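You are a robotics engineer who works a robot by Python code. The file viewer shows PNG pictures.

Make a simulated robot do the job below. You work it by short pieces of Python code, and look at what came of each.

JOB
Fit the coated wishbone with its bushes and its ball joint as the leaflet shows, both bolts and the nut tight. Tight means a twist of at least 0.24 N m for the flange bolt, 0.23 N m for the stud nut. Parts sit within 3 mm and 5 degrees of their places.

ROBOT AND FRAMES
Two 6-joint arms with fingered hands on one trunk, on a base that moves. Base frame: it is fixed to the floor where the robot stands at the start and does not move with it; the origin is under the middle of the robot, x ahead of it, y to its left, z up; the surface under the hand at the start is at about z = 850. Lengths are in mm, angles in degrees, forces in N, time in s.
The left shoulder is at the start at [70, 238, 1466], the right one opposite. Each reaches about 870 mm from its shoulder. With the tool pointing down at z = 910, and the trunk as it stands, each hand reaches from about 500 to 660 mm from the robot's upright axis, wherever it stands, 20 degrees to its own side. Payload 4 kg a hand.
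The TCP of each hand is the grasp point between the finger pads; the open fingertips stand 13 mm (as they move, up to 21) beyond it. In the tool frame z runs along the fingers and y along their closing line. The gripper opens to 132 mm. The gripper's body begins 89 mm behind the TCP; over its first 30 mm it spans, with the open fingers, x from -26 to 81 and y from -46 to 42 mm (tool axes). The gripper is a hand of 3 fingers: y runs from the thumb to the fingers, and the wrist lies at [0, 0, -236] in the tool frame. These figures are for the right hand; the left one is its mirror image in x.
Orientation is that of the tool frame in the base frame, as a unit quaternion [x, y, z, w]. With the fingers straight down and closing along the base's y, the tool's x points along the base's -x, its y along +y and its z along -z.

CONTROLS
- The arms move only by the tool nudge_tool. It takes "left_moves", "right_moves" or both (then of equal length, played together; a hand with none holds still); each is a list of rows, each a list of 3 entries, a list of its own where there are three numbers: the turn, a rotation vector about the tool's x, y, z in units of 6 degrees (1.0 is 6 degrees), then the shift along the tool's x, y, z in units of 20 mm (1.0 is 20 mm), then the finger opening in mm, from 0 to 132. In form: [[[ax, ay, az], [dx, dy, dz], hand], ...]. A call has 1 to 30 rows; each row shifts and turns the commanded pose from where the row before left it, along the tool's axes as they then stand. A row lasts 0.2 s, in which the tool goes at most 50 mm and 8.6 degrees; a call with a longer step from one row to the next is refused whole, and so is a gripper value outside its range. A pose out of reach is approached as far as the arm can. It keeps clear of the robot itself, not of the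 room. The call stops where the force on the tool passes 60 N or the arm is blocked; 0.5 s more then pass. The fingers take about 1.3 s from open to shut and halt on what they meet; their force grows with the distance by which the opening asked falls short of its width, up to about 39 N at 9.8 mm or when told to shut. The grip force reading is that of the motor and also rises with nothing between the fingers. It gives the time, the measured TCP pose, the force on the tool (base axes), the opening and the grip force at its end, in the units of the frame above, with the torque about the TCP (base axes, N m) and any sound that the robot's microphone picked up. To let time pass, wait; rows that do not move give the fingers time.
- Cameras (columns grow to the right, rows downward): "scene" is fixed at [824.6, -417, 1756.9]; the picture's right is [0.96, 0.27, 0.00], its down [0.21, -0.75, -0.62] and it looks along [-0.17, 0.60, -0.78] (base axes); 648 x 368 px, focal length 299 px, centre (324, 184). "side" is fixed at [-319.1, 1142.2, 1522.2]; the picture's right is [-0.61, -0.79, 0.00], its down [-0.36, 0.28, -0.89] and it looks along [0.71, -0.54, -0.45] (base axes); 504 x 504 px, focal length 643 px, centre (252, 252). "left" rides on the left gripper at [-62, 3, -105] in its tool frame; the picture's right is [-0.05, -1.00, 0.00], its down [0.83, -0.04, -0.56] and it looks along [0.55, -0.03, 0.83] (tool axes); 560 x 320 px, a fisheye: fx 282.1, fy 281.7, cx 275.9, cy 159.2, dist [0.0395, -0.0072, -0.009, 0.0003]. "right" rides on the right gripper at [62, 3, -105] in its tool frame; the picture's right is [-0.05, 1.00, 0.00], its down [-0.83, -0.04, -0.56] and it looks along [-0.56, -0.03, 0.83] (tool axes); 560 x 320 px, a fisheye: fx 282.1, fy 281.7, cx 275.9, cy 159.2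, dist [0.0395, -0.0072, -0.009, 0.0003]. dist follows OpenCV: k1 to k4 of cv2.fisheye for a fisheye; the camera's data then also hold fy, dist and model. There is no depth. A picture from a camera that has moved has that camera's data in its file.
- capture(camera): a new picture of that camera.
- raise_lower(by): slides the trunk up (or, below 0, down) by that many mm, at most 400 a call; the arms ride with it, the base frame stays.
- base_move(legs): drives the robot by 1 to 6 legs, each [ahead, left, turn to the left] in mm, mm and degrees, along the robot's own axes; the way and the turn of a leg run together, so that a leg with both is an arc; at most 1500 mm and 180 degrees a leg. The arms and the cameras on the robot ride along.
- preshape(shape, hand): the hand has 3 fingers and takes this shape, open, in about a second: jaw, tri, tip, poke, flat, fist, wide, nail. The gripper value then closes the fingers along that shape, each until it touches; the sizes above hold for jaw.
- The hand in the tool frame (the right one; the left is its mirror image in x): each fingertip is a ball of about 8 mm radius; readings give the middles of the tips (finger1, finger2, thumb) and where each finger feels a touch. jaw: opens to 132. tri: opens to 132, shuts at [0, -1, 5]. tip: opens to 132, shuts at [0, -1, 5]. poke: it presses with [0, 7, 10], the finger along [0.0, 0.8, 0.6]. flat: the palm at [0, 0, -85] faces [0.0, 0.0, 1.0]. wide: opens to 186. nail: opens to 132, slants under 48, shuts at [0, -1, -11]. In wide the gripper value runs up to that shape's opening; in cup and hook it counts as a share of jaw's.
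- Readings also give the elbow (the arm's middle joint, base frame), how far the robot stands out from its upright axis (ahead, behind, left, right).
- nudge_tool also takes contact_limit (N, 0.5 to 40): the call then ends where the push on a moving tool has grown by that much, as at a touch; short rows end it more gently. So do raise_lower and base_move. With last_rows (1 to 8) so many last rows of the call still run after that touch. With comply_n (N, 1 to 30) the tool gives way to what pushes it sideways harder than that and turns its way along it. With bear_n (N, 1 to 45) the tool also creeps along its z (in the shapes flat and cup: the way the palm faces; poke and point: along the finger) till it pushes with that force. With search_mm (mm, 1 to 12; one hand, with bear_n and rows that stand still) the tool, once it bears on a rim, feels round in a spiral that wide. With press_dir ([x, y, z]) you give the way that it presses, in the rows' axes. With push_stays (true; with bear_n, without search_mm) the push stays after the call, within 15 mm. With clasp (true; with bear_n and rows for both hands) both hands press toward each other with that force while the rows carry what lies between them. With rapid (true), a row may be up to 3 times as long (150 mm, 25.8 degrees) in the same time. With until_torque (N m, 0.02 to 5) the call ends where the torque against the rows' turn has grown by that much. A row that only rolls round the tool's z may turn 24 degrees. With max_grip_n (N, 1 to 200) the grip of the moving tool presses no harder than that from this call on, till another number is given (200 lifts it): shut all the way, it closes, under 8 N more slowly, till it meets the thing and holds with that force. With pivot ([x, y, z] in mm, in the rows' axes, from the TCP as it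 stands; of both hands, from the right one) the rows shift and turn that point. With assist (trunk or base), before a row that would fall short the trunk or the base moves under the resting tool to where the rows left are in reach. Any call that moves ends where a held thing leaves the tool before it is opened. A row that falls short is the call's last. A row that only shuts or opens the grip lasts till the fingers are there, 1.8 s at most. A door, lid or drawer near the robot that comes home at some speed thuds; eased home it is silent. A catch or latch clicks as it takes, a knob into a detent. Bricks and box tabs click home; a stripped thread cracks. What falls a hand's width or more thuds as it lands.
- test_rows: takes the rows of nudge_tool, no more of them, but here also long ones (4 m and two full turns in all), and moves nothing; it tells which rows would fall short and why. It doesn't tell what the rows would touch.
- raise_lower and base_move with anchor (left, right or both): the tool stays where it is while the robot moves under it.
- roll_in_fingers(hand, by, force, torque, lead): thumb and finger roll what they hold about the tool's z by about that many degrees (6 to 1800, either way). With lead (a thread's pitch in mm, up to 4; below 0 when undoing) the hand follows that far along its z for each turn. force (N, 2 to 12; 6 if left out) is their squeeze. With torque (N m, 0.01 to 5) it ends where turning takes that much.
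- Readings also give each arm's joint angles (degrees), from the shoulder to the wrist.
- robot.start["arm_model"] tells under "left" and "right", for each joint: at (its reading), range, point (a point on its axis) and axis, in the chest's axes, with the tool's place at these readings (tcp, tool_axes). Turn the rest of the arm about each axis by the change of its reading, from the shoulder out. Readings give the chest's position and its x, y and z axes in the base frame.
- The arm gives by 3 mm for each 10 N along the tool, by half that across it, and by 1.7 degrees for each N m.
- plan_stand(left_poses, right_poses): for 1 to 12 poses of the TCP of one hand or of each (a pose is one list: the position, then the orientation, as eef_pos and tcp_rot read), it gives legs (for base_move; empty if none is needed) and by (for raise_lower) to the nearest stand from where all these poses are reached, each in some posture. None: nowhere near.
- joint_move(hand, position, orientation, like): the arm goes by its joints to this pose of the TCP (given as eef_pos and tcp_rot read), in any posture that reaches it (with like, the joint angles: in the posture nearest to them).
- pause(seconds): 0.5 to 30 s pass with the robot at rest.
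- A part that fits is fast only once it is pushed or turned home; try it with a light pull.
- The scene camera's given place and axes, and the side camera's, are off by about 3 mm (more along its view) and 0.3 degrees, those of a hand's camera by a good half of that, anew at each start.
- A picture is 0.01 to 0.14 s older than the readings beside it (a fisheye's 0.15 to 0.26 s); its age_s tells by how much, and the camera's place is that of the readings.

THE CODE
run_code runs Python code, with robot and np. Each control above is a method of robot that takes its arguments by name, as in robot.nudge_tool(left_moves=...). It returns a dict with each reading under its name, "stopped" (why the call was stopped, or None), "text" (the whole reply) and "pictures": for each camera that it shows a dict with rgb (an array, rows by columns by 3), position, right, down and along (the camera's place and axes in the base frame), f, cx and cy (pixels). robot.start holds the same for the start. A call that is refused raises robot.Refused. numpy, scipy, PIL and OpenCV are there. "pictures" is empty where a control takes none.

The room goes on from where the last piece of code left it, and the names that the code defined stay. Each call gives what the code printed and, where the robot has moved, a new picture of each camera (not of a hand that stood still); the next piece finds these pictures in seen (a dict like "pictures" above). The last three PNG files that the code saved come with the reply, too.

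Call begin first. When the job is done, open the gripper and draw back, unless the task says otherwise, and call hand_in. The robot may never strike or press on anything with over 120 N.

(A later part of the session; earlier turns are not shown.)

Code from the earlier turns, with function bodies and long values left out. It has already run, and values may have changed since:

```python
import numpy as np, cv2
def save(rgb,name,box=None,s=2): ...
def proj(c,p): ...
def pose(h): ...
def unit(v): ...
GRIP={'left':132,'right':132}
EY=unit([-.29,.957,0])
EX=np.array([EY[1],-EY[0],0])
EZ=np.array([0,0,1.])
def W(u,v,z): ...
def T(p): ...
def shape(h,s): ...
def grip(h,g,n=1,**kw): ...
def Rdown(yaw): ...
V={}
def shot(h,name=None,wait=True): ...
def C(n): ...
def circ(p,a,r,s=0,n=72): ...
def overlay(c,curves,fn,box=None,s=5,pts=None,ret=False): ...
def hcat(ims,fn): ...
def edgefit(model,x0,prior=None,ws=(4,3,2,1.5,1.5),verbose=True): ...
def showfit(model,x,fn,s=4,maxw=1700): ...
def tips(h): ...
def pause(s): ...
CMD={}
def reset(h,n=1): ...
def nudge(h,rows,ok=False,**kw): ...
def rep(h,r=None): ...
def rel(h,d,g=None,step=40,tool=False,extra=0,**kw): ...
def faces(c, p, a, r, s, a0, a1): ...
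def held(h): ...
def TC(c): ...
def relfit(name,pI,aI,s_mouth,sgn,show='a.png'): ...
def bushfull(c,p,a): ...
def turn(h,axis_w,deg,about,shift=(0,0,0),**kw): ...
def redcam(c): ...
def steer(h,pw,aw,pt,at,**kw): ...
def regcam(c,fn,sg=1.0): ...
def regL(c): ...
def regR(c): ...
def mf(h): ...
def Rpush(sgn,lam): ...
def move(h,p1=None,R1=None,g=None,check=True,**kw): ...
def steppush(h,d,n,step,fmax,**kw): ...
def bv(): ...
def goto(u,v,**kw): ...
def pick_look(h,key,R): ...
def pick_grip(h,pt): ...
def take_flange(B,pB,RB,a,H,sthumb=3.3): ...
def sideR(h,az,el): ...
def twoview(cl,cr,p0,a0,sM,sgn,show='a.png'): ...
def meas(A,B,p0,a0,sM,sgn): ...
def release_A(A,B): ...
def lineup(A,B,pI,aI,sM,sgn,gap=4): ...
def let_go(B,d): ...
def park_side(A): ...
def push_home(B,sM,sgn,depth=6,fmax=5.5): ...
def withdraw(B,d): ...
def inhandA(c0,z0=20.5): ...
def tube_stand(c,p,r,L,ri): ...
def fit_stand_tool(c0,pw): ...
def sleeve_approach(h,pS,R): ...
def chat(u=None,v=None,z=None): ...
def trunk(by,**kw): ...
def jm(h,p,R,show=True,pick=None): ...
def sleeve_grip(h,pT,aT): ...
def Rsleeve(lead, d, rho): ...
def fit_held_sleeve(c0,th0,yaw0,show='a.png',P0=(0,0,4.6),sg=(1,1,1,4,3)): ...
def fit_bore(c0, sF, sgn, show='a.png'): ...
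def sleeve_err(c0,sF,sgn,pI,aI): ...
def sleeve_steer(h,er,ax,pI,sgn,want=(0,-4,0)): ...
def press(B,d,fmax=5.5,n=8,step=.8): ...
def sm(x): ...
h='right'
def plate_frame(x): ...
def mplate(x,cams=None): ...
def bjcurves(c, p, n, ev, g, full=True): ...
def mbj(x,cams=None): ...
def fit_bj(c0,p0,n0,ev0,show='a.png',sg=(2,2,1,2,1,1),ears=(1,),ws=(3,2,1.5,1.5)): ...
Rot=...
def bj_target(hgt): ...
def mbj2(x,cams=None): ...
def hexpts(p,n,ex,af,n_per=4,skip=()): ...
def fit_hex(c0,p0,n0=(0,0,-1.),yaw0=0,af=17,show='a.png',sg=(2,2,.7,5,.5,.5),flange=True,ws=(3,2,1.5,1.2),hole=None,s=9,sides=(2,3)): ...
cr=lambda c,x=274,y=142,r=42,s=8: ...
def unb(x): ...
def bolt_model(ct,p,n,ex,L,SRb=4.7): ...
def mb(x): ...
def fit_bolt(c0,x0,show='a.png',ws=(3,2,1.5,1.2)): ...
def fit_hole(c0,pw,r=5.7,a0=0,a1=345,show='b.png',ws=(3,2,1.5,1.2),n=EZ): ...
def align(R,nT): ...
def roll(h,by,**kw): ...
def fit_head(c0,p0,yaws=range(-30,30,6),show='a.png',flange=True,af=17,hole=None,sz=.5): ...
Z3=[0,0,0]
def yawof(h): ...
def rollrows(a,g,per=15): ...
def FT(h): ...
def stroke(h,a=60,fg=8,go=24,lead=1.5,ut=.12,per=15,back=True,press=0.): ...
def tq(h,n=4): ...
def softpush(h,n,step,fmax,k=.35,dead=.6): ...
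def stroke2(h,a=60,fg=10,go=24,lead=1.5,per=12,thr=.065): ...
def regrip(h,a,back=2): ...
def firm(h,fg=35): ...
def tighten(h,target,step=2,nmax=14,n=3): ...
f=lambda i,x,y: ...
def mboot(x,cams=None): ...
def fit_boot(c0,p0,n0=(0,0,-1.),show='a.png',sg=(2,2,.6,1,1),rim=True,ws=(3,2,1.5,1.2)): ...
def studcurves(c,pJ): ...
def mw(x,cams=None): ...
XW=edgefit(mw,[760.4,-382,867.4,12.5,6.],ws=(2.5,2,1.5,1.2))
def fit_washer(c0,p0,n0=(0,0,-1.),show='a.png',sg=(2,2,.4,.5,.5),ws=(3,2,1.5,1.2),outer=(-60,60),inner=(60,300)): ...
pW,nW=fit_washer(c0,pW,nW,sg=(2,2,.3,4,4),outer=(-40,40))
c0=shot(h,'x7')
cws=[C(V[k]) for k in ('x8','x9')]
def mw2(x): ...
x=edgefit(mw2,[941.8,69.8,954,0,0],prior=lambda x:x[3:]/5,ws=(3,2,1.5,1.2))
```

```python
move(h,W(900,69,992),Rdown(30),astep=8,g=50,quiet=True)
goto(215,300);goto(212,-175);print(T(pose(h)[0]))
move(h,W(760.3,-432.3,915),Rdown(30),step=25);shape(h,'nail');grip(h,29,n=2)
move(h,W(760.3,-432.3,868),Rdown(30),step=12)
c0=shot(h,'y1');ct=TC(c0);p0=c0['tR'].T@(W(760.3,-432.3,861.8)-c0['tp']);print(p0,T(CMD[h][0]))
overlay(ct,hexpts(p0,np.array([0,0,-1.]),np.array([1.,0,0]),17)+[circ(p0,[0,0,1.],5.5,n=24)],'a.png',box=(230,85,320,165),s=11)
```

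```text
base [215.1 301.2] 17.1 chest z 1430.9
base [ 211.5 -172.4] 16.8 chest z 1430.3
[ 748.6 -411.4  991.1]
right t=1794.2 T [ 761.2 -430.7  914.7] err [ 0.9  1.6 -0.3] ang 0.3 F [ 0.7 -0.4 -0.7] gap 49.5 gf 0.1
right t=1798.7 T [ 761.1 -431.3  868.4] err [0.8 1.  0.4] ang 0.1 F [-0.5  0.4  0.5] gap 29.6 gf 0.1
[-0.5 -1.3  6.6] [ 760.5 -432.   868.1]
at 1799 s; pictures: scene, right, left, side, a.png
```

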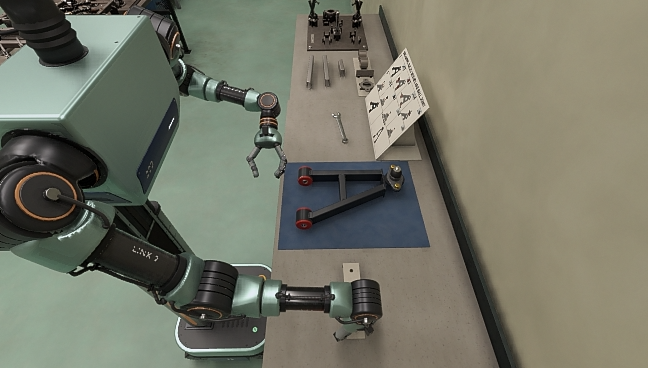

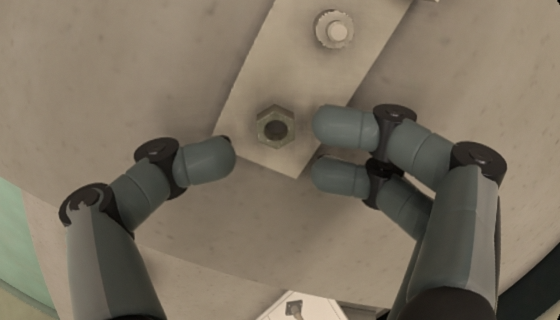

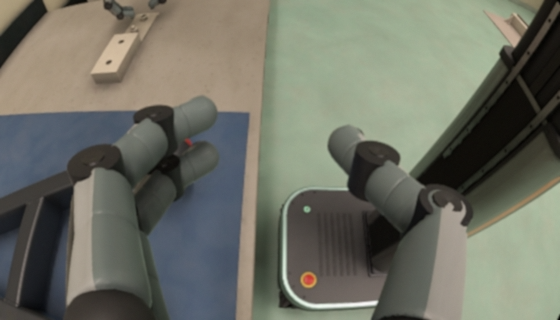

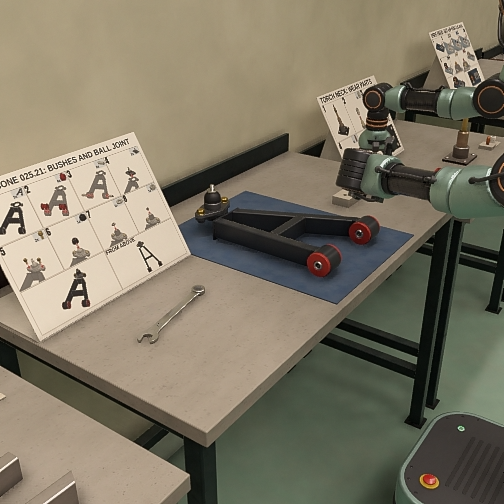

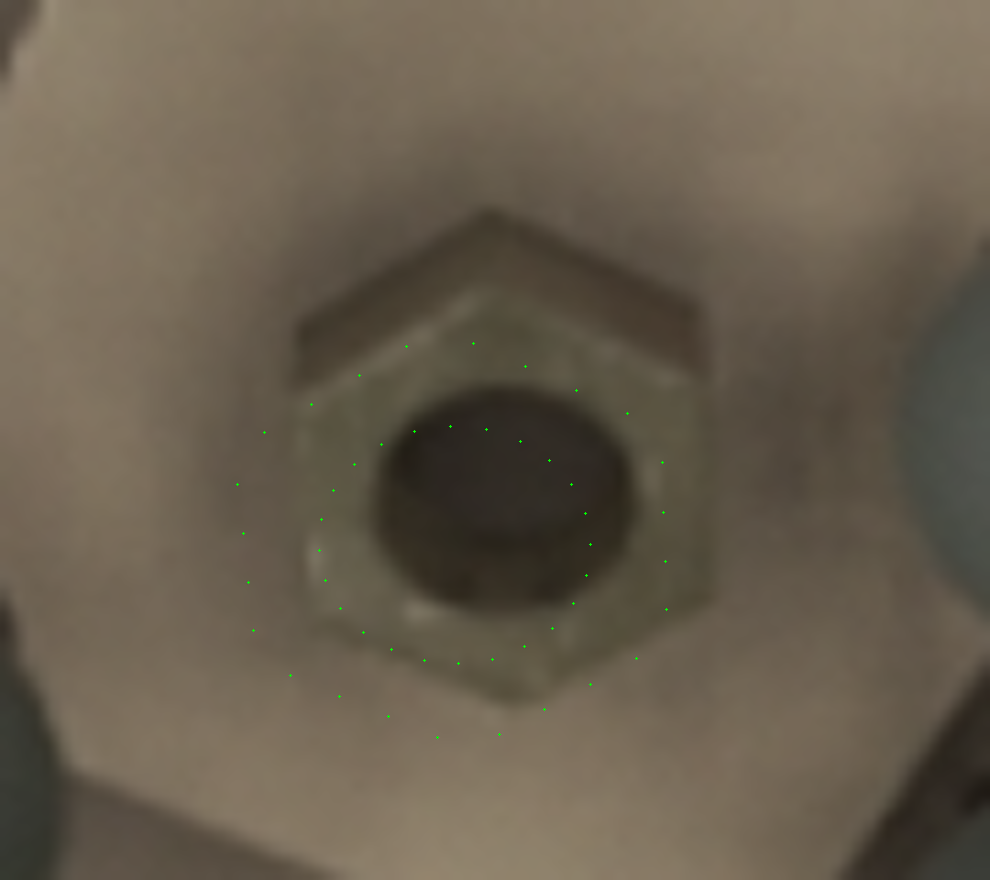

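```python
def fit_nut(c0,p0,n0=(0,0,-1.),yaw0=0,show='a.png',sg=(2,2,.4,4,.5,.5),ws=(3,2,1.5,1.2),near=(0,5),far=(2,3),hole=(0,350)):
    ct=TC(c0)
    def un(x):
        n=Rot.from_rotvec(np.radians([x[4],x[5],0])).as_matrix()@np.array(n0);a=np.radians(yaw0+x[3]);ex=np.array([np.cos(a),np.sin(a),0]);return np.array(p0)+x[:3],n,unit(ex-n*(ex@n))
    def m(x):
        p,n,ex=un(x);B=hexpts(p-n*7.5,n,ex,16.5,6);H=hexpts(p-n*.4,n,ex,16.3,6)
        return [faces(ct,p,n,5.3,0,*hole)]+[(ct,B[i]) for i in near]+[(ct,H[i]) for i in far]
    x=edgefit(m,np.zeros(6),prior=lambda x:x/np.array(sg),ws=ws);p,n,ex=un(x)
    if show:
        q=proj(ct,p[None])[0];overlay(ct,[k for c,k in m(x)],show,box=(int(q[0])-45,int(q[1])-42,int(q[0])+45,int(q[1])+35),s=10)
    print('top',p,'n',n*57.3,'yaw %.1f'%(yaw0+x[3]));return p,n,yaw0+x[3]
pN,nN,yN=fit_nut(c0,[1.3,.8,6.6],show='b.png')
rel(h,[pN[0]-.2,pN[1]-.8,0],tool=True);rel(h,[0,0,-12],step=6)
r=rel(h,[0,0,-10],step=1,contact_limit=2,ok=True)
c0=shot(h,'y2');pN,nN,yN=fit_nut(c0,[0.2,.8,-10.8]);tips(h)
```

```text
fit [0.31, 0.07, -0.3, 2.4, -0.0, 0.16] rms 0.43 n 86
top [1.6 0.9 6.3] n [ -0.2  -0.  -57.3] yaw 2.4
right t=1799.8 T [ 760.  -430.6  869.6] F [-0.9  0.5  0.1] Tq [-0.02, -0.03, 0.01] gap 29.6 gf 0.2
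right t=1800.5 T [ 760.  -431.1  856.5] F [-1.  -0.1  0.2] Tq [-0.03, -0.02, -0.01] gap 29.6 gf 0.0
   !! ["stopped in row 8 (right hand): the force on the tool changed by as much as was asked; the commanded pose now lies on the row's line, as far along as the tool got"]
right t=1802.6 T [ 759.2 -430.6  850.4] F [ 0.  -0.3  0.9] Tq [-0.02, -0.04, 0.0] gap 29.2 gf 0.0
fit [0.37, 0.25, -0.37, 2.16, -0.01, 0.36] rms 0.45 n 82
top [  0.6   1.  -11.2] n [ -0.4  -0.  -57.3] yaw 2.2
   tips [[12.4, 23.3, -10.5], [-12.1, 23.0, -10.5], [0.4, -23.5, -12.2]] touch None gap 29.2 gf 0.0
at 1803 s; pictures: scene, right, side, b.png, a.png
```

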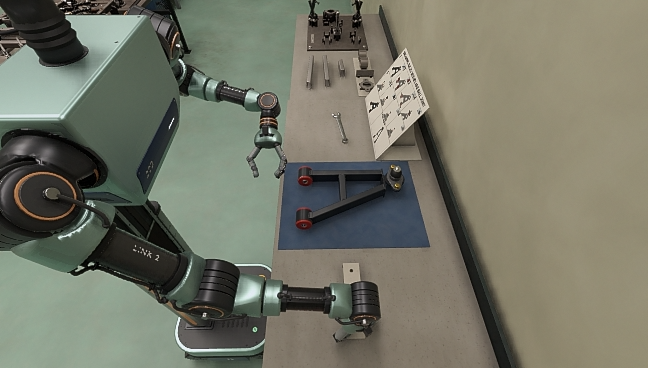

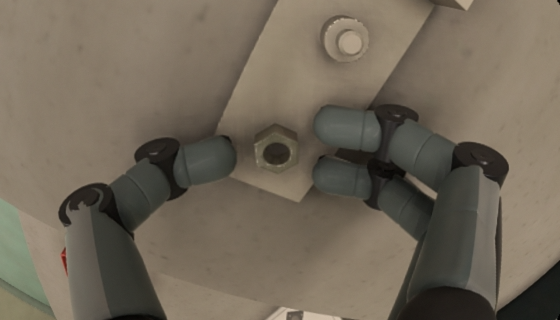

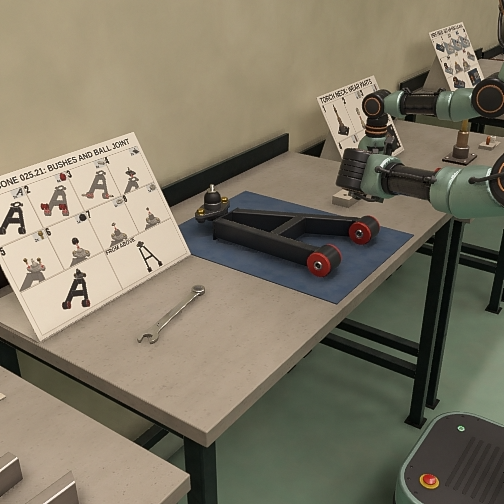

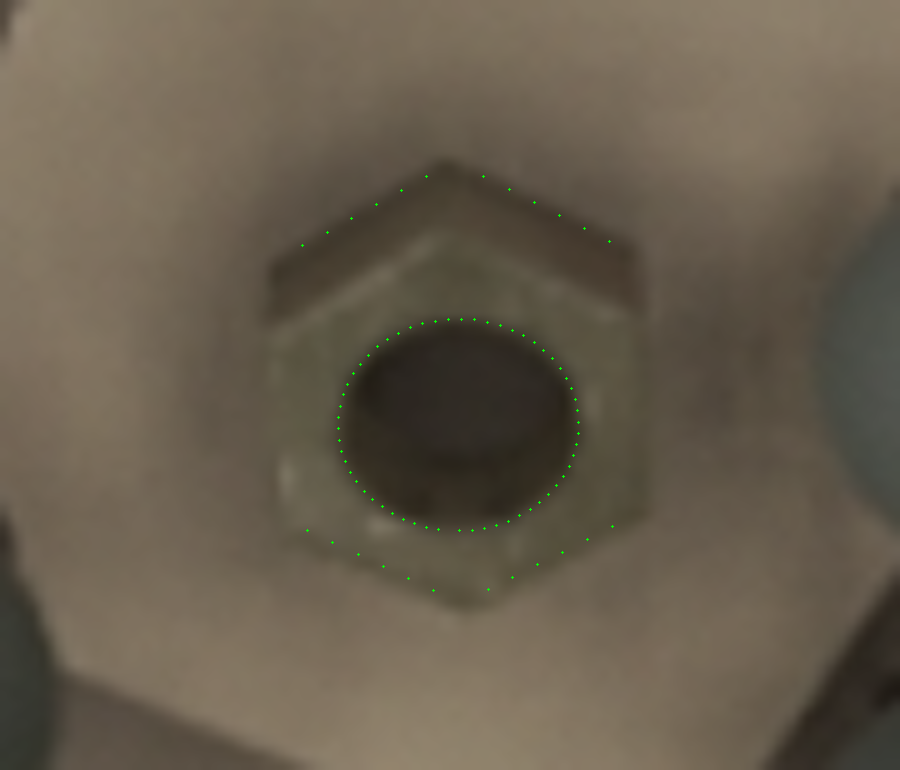

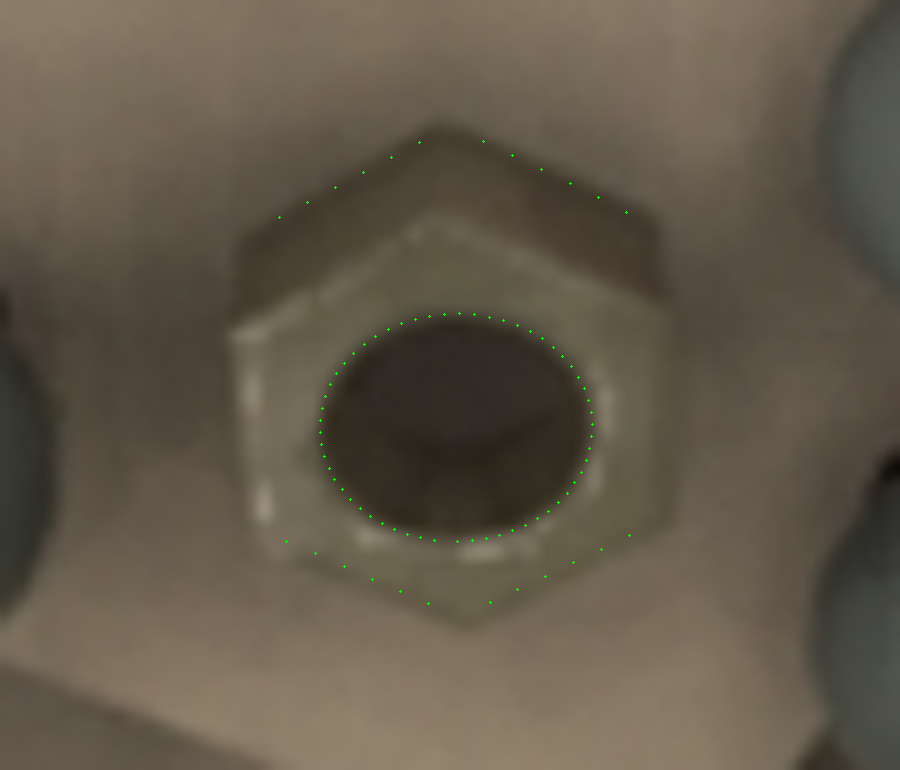

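```python
rel(h,[.4,0,0],tool=True)
r=nudge(h,[[Z3,Z3,29]]*3,bear_n=3,ok=True);rep(h);tips(h)
r=nudge(h,[[Z3,Z3,0]]*4,bear_n=3,max_grip_n=5,ok=True);GRIP[h]=0;rep(h);tips(h);reset(h)
rel(h,[0,0,5],step=5,ok=True);tips(h)
c0=shot(h,'y3');pN,nN,yN=fit_nut(c0,pN,sg=(2,2,.8,4,4,4),near=(0,),far=(3,),show='b.png')
pause(5);tips(h);c0=shot(h,'y4');pN,nN,yN=fit_nut(c0,pN,nN,yN,sg=(2,2,.8,4,4,4),near=(0,),far=(3,))
```

```text
right t=1803.4 T [ 759.  -430.3  850.4] F [ 0.5 -0.7  0. ] Tq [0.04, 0.01, -0.01] gap 29.2 gf 0.1
right t=1804.4 T [ 759.4 -430.2  849.9] F [ 0.3 -0.1  3.7] Tq [0.03, -0.02, 0.01] gap 29.4 gf 0.1
   tips [[12.4, 23.3, -10.5], [-12.1, 23.0, -10.5], [0.4, -23.5, -12.2]] touch [[13.2, 17.4, -3.8], [-10.3, 18.2, -2.8], [0.2, -24.3, -3.2]] gap 29.4 gf 0.1
right t=1805.7 T [ 758.7 -431.1  851.4] F [-0.1  0.7  2.8] Tq [0.01, -0.0, 0.01] gap 10.9 gf 4.9
   tips [[12.3, 12.2, -12.8], [-11.8, 10.8, -10.9], [-0.4, -15.7, -13.6]] touch [[9.0, 9.3, -7.5], [-8.6, 7.9, -7.9], [0.3, -12.3, -8.2]] gap 10.9 gf 4.9
right t=1806.4 T [ 759.3 -431.4  853.1] F [-0.2 -0.4  0.6] Tq [-0.01, -0.02, -0.02] gap 9.8 gf 4.6
   tips [[12.1, 11.8, -10.9], [-11.8, 10.8, -10.9], [-0.3, -14.3, -12.5]] touch [[6.0, 8.1, -9.8], [-6.4, 6.0, -8.1], [0.3, -8.2, -12.0]] gap 9.8 gf 4.6
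fit [0.79, -0.13, -1.31, 1.57, 3.82, 1.34] rms 0.47 n 72
top [  1.4   0.9 -12.5] n [ -1.3   3.8 -57.2] yaw 1.6
   tips [[12.8, 11.6, -10.3], [-12.4, 9.3, -10.3], [-0.4, -14.8, -11.4]] touch [[6.1, 6.7, -7.1], [-6.4, 5.9, -6.9], [-0.1, -8.2, -10.9]] gap 7.8 gf 5.4
fit [0.31, -0.32, -0.12, 1.92, 0.5, 2.09] rms 0.45 n 73
top [  1.7   0.6 -12.6] n [ -3.4   4.3 -57. ] yaw 3.5
at 1812 s; pictures: scene, right, side, b.png, a.png
```

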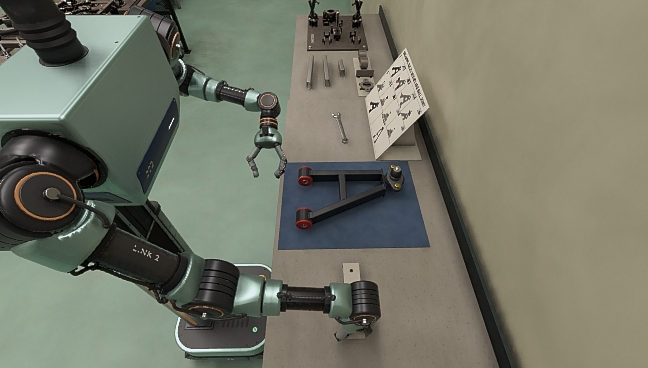

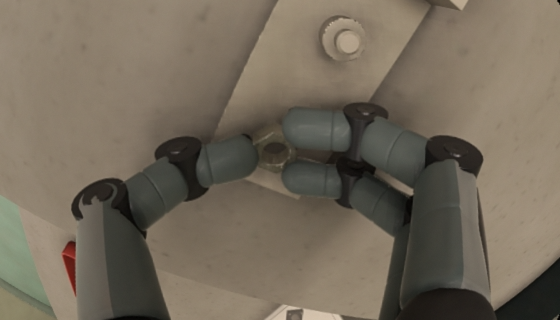

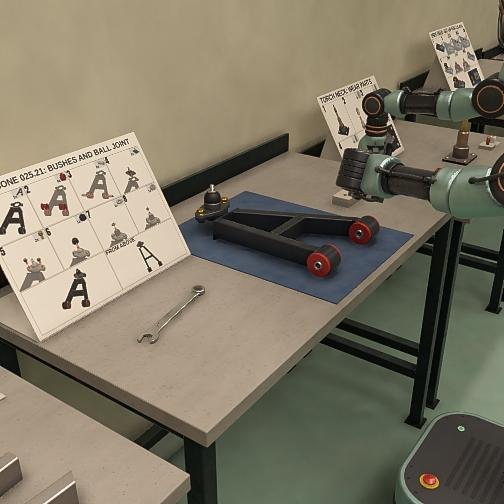

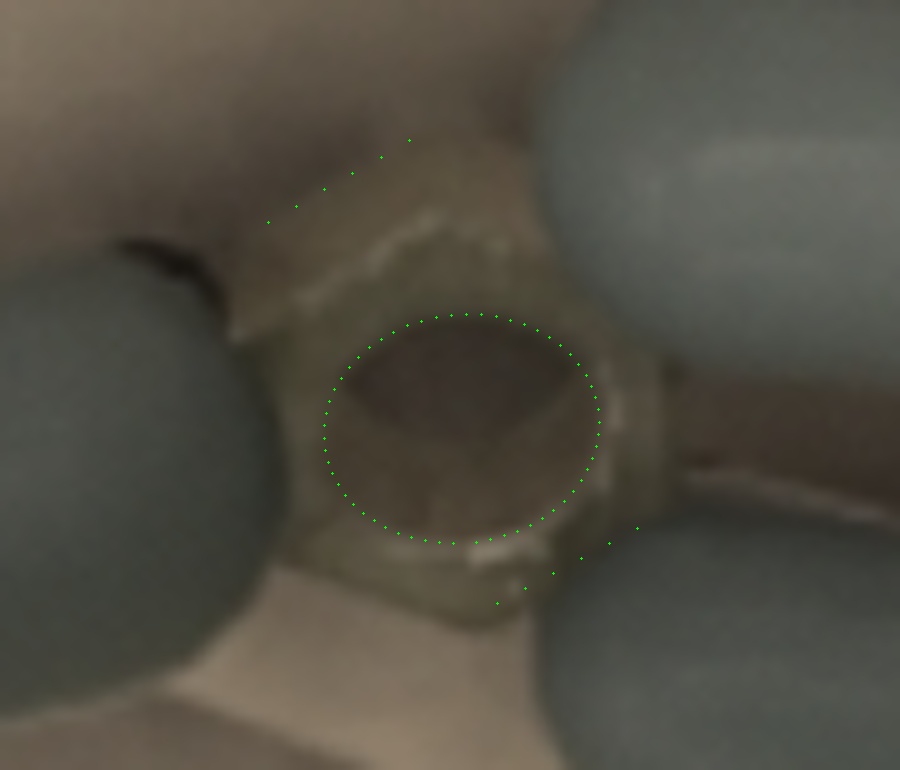

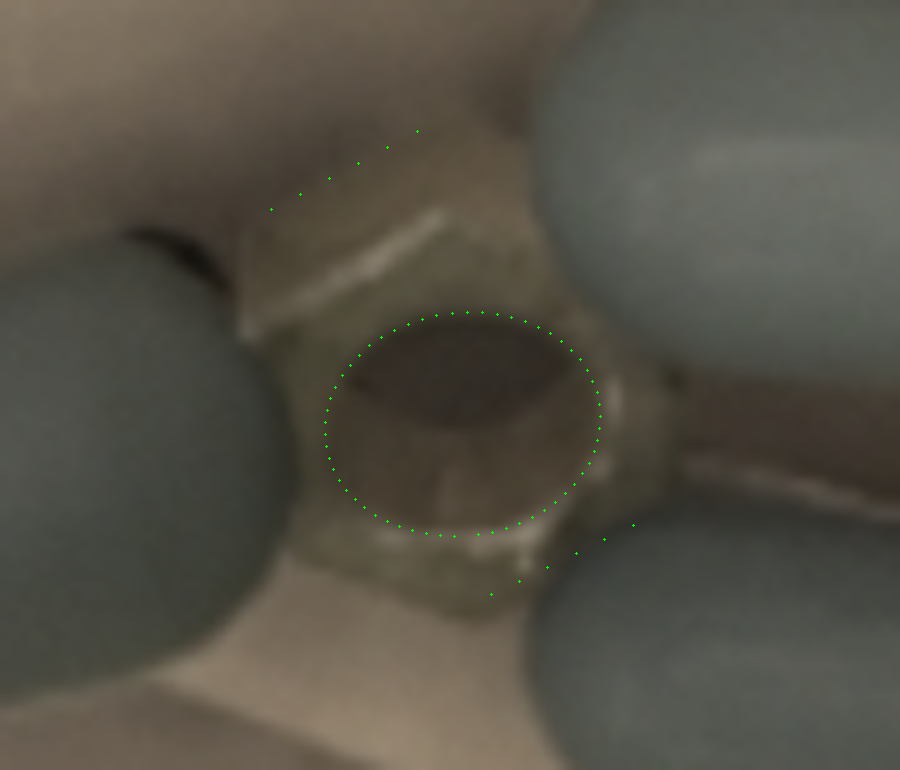

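```python
ims=[cr(V['y4'],275,148,r=30,s=8)]
for i in range(2):
    rel(h,[0,0,1],ok=True);pause(5);tips(h);c0=shot(h);pN,nN,yN=fit_nut(c0,pN,nN,yN,sg=(2,2,.8,4,4,4),near=(0,),far=(2,),show=None);ims.append(cr(c0,275,148,r=30,s=8))
hcat(ims,'a.png')
```

```text
right t=1812.9 T [ 759.8 -431.8  854.8] F [-0.7  0.5 -0.3] Tq [0.02, 0.0, -0.01] gap 7.8 gf 5.0
   tips [[12.8, 11.6, -10.3], [-12.1, 10.0, -11.4], [-0.4, -14.8, -11.4]] touch [[6.4, 6.3, -7.9], [-5.9, 5.0, -6.9], [0.7, -8.1, -12.5]] gap 8.3 gf 5.2
fit [0.33, 0.08, -0.77, 2.75, -1.64, -6.91] rms 0.54 n 73
top [  2.    0.7 -13.4] n [  3.5   2.7 -57.1] yaw 6.3
right t=1818.7 T [ 759.6 -431.9  854.7] F [-0.2 -0.3 -0.2] Tq [0.02, 0.0, 0.0] gap 8.3 gf 4.7
   tips [[12.8, 11.6, -10.3], [-11.9, 10.1, -10.2], [-0.4, -15.5, -11.4]] touch [[6.1, 6.2, -5.8], [-6.1, 6.2, -7.2], [0.2, -7.7, -12.0]] gap 7.5 gf 5.1
fit [-0.13, -0.03, 0.15, -3.26, -2.64, 0.03] rms 0.49 n 74
top [  1.9   0.6 -13.2] n [  3.4   0.  -57.2] yaw 3.0
at 1824 s; pictures: scene, side, a.png
```

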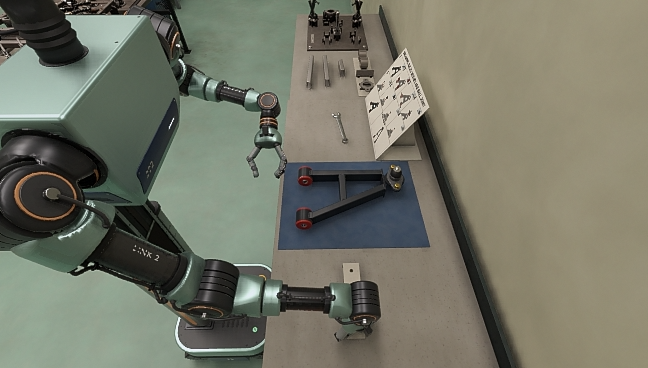

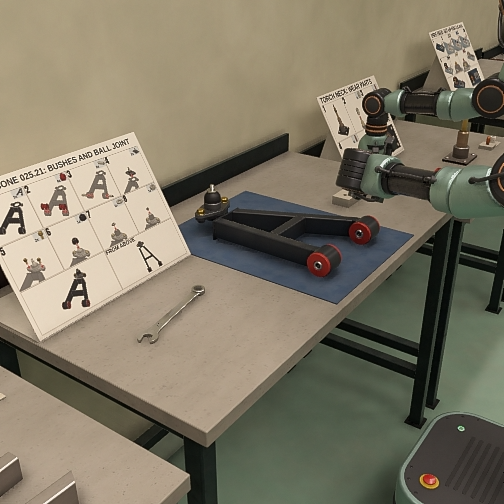

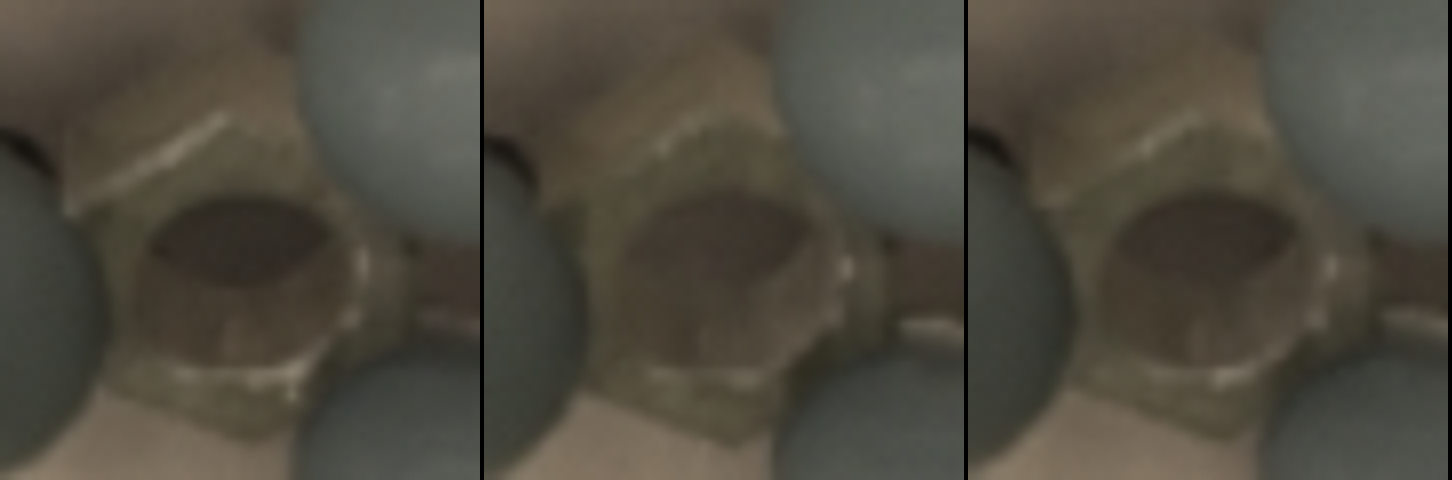

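```python
rel(h,[0,0,40],step=8);move(h,W(765,-415,930),Rdown(30),step=10);held(h)
goto(212,305);held(h);print(T(pose(h)[0]))
p=CMD[h][0].copy();p[2]=982;move(h,p,step=12)
goto(360,312);held(h);print(T(pose(h)[0]))
R=Rdown(30);pS=W(941.6,70,968.7)
move(h,pS+EZ*14-R@np.array([1.2,.7,-4]),R,step=10)
c0=shot(h,'y5');pN,nN,yN=fit_nut(c0,[1.2,.7,-12],yaw0=2,sg=(2,2,.6,4,4,4),near=(0,),far=(2,));tips(h)
save(c0['rgb'],'b.png',box=(215,70,335,190),s=7)
```

```text
right t=1825.6 T [ 758.3 -431.6  895.7] F [ 0.3  0.7 -0.1] Tq [0.0, 0.0, 0.02] gap 7.5 gf 5.4
right t=1826.8 T [ 765.9 -415.9  930.7] err [ 0.9 -0.9  0.7] ang 0.3 F [0.  0.  0.4] gap 7.5 gf 4.9
    right gap 7.5 touch [[5.8, 6.9, -7.6], [-6.0, 6.7, -6.8], [0.4, -8.6, -10.9]]
base [206.3 308. ] 17.2 chest z 1430.0
    right gap 7.5 touch [[5.9, 7.2, -6.9], [-6.1, 6.1, -7.3], [-0.3, -8.1, -11.0]]
[765.8  66.8 930.6]
right t=1831.5 T [765.4  68.9 981. ] err [-0.4  2.1 -1. ] ang 0.2 F [-0.8 -0.4  0.1] gap 8.0 gf 4.8
base [363.7 313.2] 16.4 chest z 1430.9
    right gap 8.0 touch [[7.3, 5.7, -6.7], [-5.9, 4.6, -8.3], [-0.4, -7.9, -12.5]]
[918.7  65.1 981.7]
right t=1834.4 T [941.7  71.1 978. ] err [ 0.1  2.4 -0.7] ang 0.2 F [-0.6  0.6  0.2] gap 7.9 gf 5.4
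fit [0.3, -0.36, 0.11, -1.07, 6.43, -1.53] rms 0.45 n 73
top [  1.5   0.3 -11.9] n [  1.5   6.4 -56.9] yaw 0.9
   tips [[12.8, 11.6, -10.3], [-11.4, 10.4, -11.4], [0.2, -15.7, -12.0]] touch [[5.9, 6.4, -7.4], [-6.1, 5.3, -7.3], [-0.1, -7.5, -12.0]] gap 7.9 gf 5.4
at 1835 s; pictures: scene, right, left, side, a.png, b.png
```

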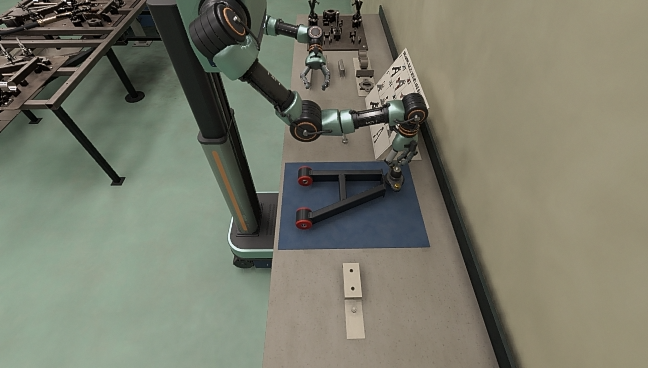

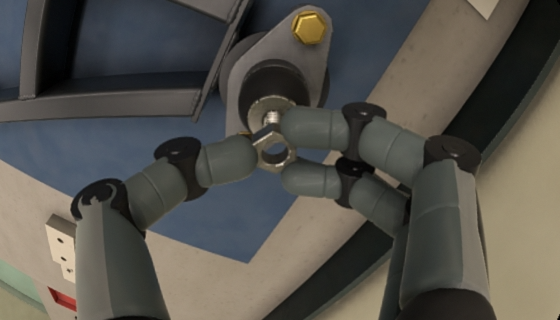

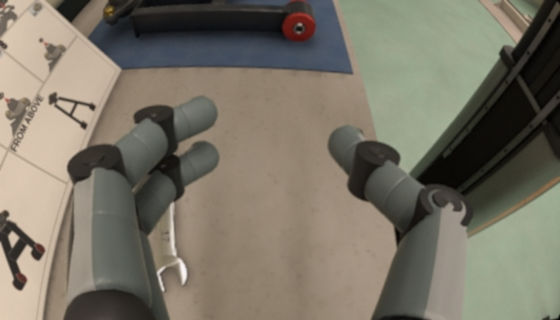

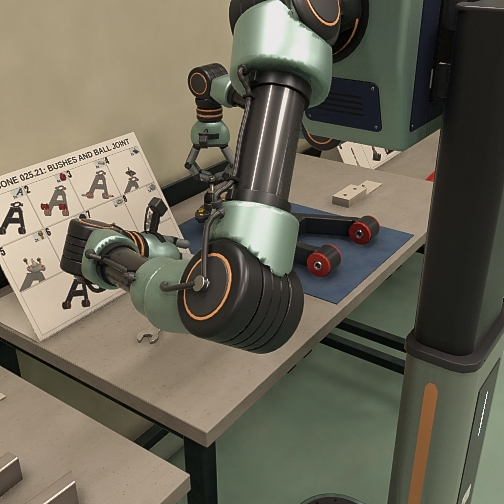

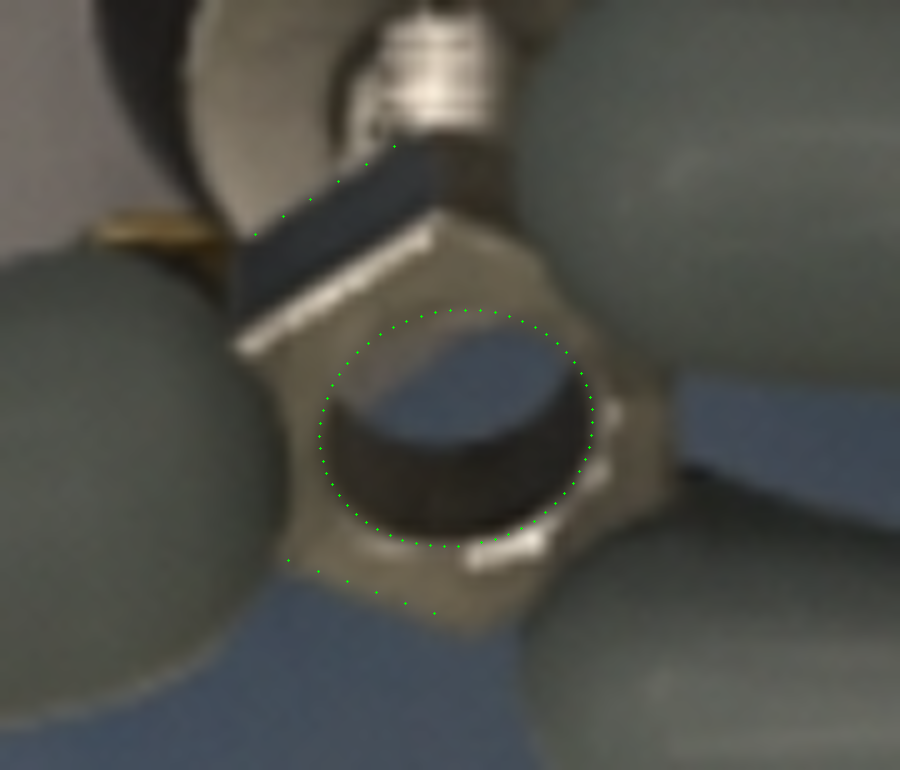

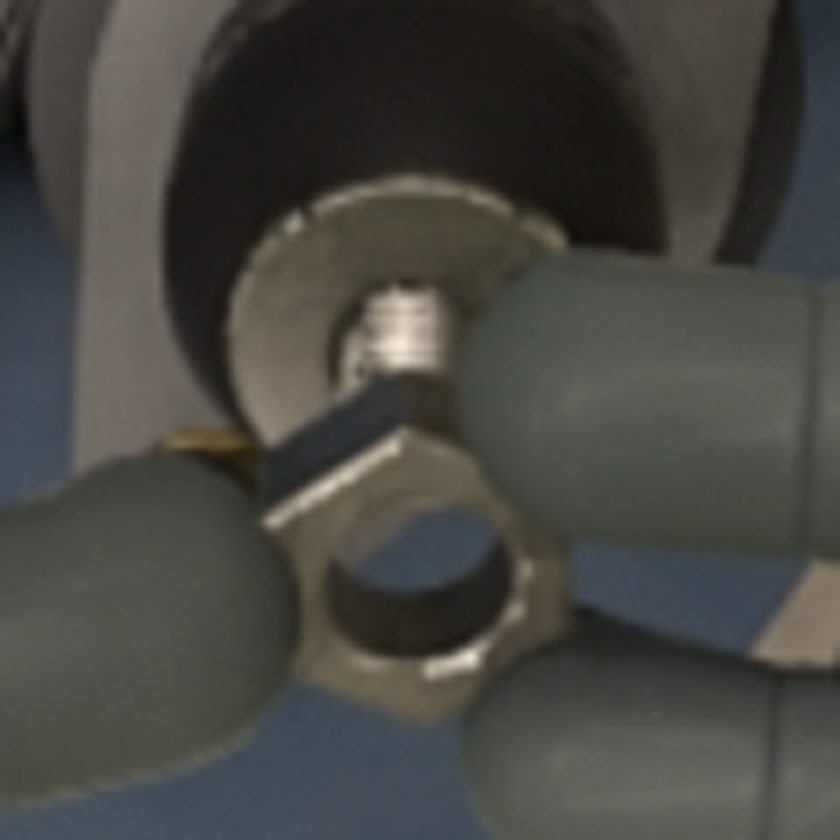

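```python
def fit_axis(c0,show='b.png'):
    ct=TC(c0);R=c0['tR'];zt=T(CMD[h][0])[2];p0=R.T@(W(941.6,70,910.4)-c0['tp']);nn=R.T@EZ;p0=p0+nn*(T(c0['tp'])[2]-zt)
    e1=unit(np.cross(nn,[0,1.,0]));e2=np.cross(nn,e1)
    def m(x):
        p=p0+e1*x[0]+e2*x[1];return [faces(ct,p,nn,20.7,0,135,225),faces(ct,p,nn,20.4,20,95,115),faces(ct,p,nn,20.4,20,245,265)]
    x=edgefit(m,np.zeros(2),prior=lambda x:x/3,ws=(4,3,2,1.5))
    p=p0+e1*x[0]+e2*x[1];top=p+nn*58.3
    if show: overlay(ct,[k for c,k in m(x)]+[circ(top,nn,4.3,n=24),circ(p+nn*44.5,nn,13.1,n=36)],show,box=(215,40,335,190),s=7)
    return top,nn
nN=unit([.5,3,-57.3]);pNb=np.array([1.4,.3,-12])-nN*8
R=align(Rdown(30),nN);pw=CMD[h][0]+CMD[h][1]@pNb
move(h,pw-R@pNb-EZ*7,R,step=5,astep=2)
c0=shot(h,'y6');top,nn=fit_axis(c0);print(top,'stud-nut',top-pNb,T(c0['tR']@(top-pNb)))
```

```text
right t=1835.5 T [941.9  71.6 970.9] err [ 0.1  1.6 -0.4] ang 0.2 F [-0.7 -0.3 -0.5] gap 7.6 gf 5.1
fit [-0.57, -1.3] rms 0.39 n 25
[-1.8  0.1  2.5] stud-nut [-3.1  0.2  6.5] [ 2.  -2.4 -6.5]
at 1836 s; pictures: scene, right, side, b.png
```

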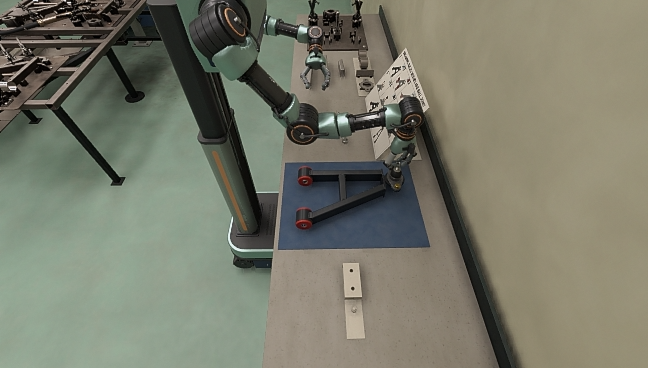

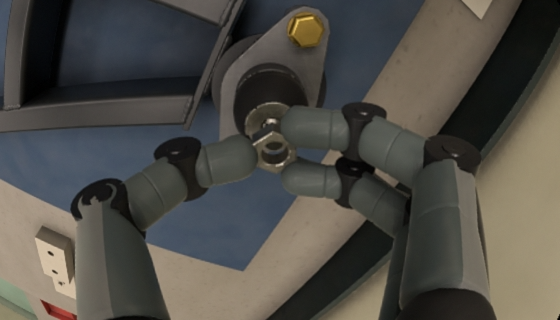

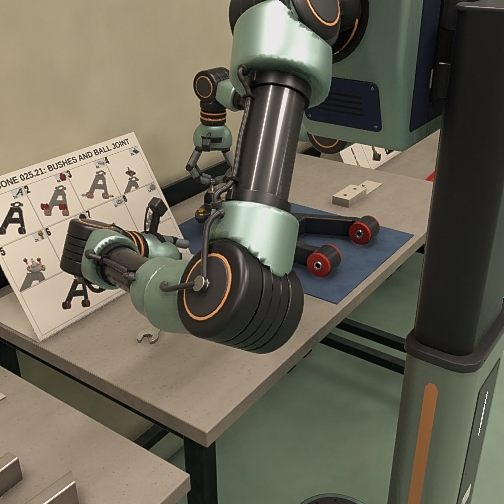

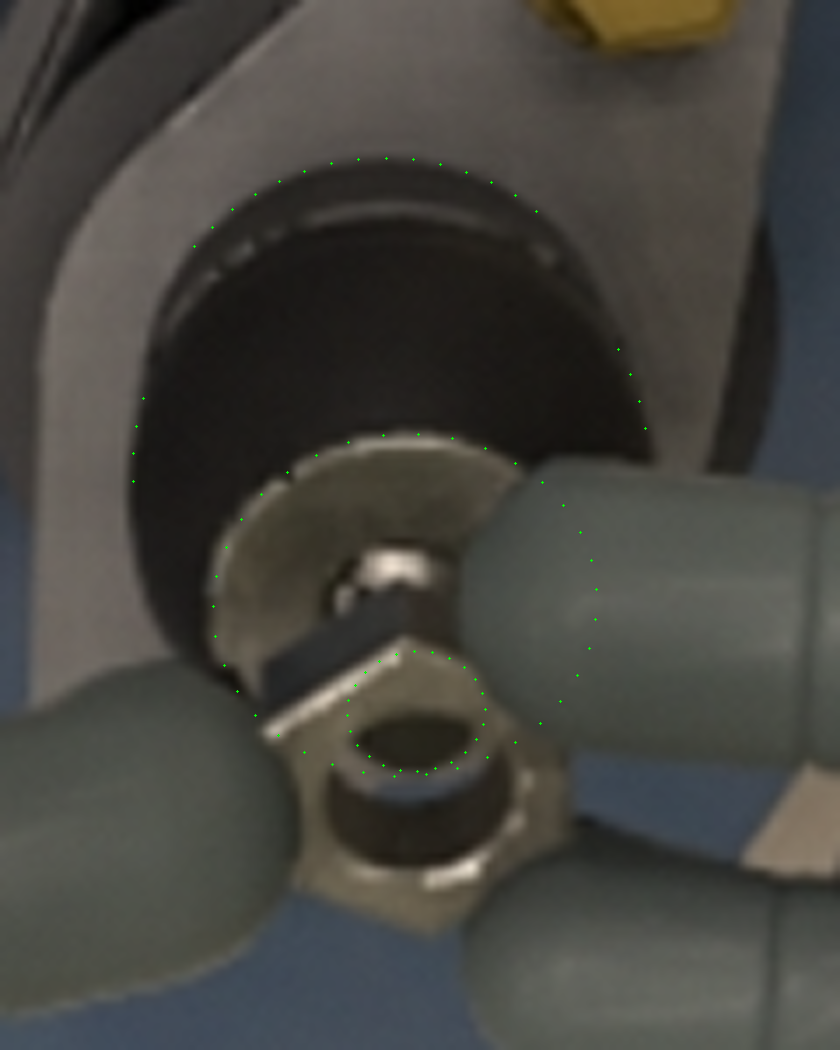

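```python
rel(h,[1.8,-2.2,-4.5],step=3,contact_limit=1.2,ok=True)
c0=shot(h,'y7');top,nn=fit_axis(c0,show=None);print(top,'stud-nut',top-pNb,T(c0['tR']@(top-pNb)));ct=TC(c0)
overlay(ct,[circ(top,nn,4.3,n=24),circ(pNb,nN,5.2,n=24),circ(pNb+nN*8,nN,5.3,n=24)],'a.png',box=(245,115,305,175),s=14)
```

```text
right t=1836.9 T [943.7  67.5 965.3] F [0.3 0.1 0.2] Tq [-0.01, -0.01, -0.01] gap 7.6 gf 5.1
fit [-1.14, -0.05] rms 0.26 n 25
[ 2.1 -0.4 -2.4] stud-nut [ 0.8 -0.3  1.6] [-0.6  0.6 -1.7]
at 1837 s; pictures: scene, right, side, a.png
```

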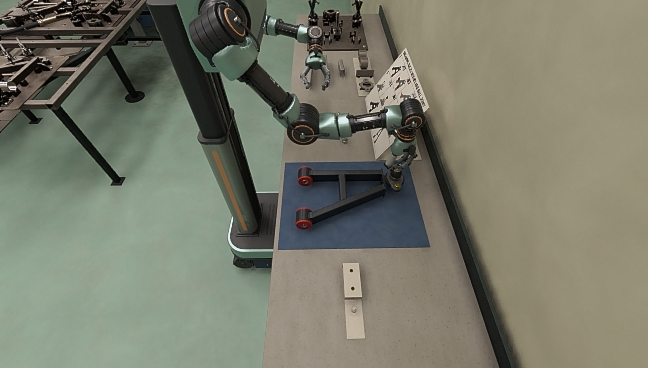

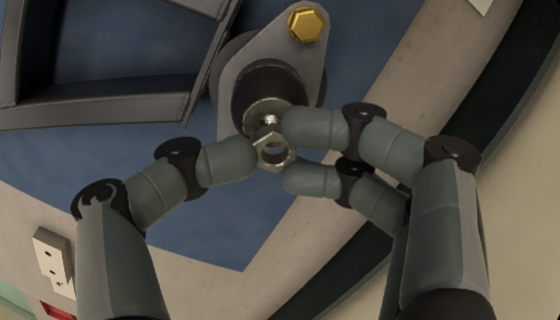

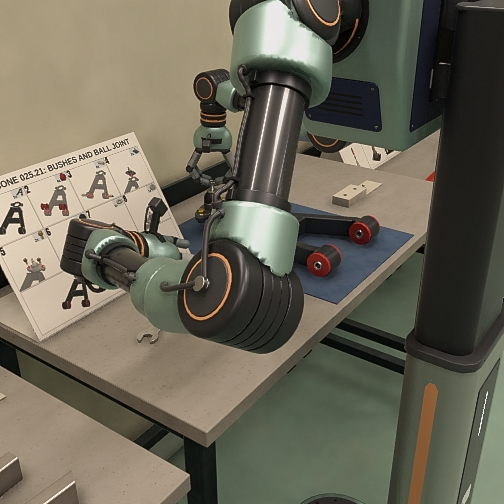

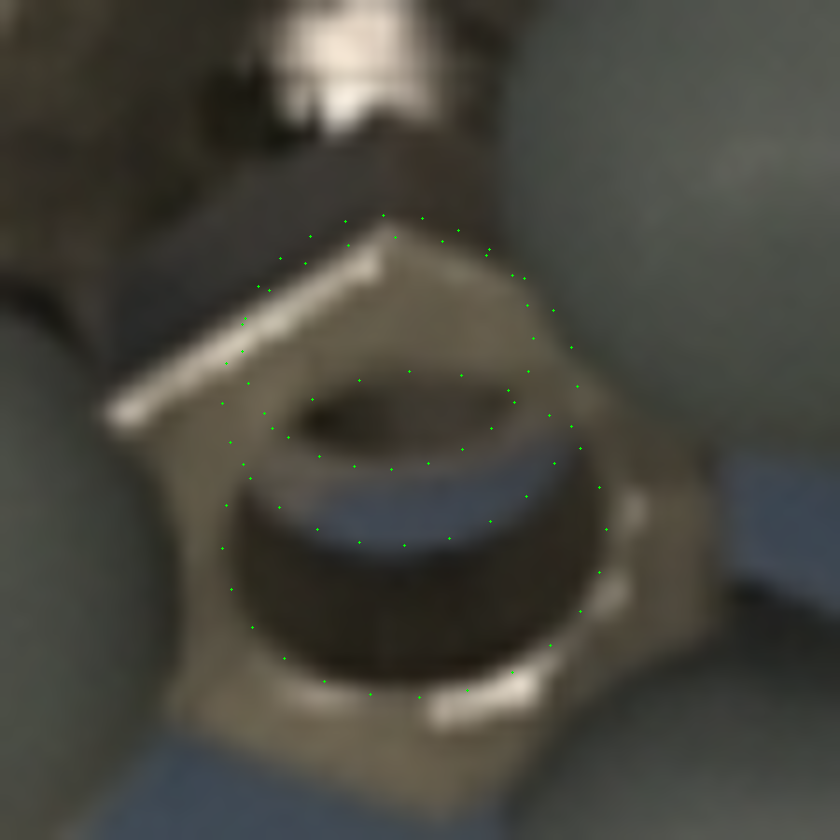

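```python
rel(h,[1.1,-.1,0],tool=True)
softpush(h,8,.6,.9)
c0=shot(h,'y8');top,nn=fit_axis(c0,show=None);print(top,'stud-nut',top-pNb);ct=TC(c0);tips(h)
overlay(ct,[circ(top,nn,4.3,n=24),circ(pNb+nN*8,nN,5.3,n=24)],'a.png',box=(245,115,305,175),s=14)
```

```text
right t=1837.8 T [941.6  69.1 967.9] F [-0.  -0.4  0.5] Tq [0.0, 0.01, 0.04] gap 7.6 gf 5.0
  [941.9  69.  966.4] [-0.2 -0.5 -0.1] 7.6  
  [942.   68.9 966.4] [ 0.2  0.1 -0.5] 8.2  
  [942.1  69.3 965.6] [-0.2 -0.3 -0.1] 8.3  
  [942.   69.3 965.6] [ 0.1  0.4 -0. ] 8.3  
  [942.6  69.1 965.3] [ 0.4 -0.   0.1] 8.1  
  [942.4  69.5 964.1] [-0.4 -0.1 -0.2] 7.9  
  [942.1  68.5 962.3] [-0.3 -0.2 -0. ] 7.9  
  [942.   68.8 962.2] [-0.4 -0.1 -0.2] 7.9  
fit [-0.82, 0.69] rms 0.39 n 25
[ 0.5 -0.1 -6.3] stud-nut [-0.8 -0.  -2.3]
   tips [[11.9, 11.6, -11.2], [-11.4, 10.4, -11.4], [0.2, -15.7, -12.0]] touch [[6.4, 6.7, -7.0], [-6.1, 5.9, -7.0], [-0.2, -7.9, -11.2]] gap 7.9 gf 4.6
at 1846 s; pictures: scene, right, side, a.png
```

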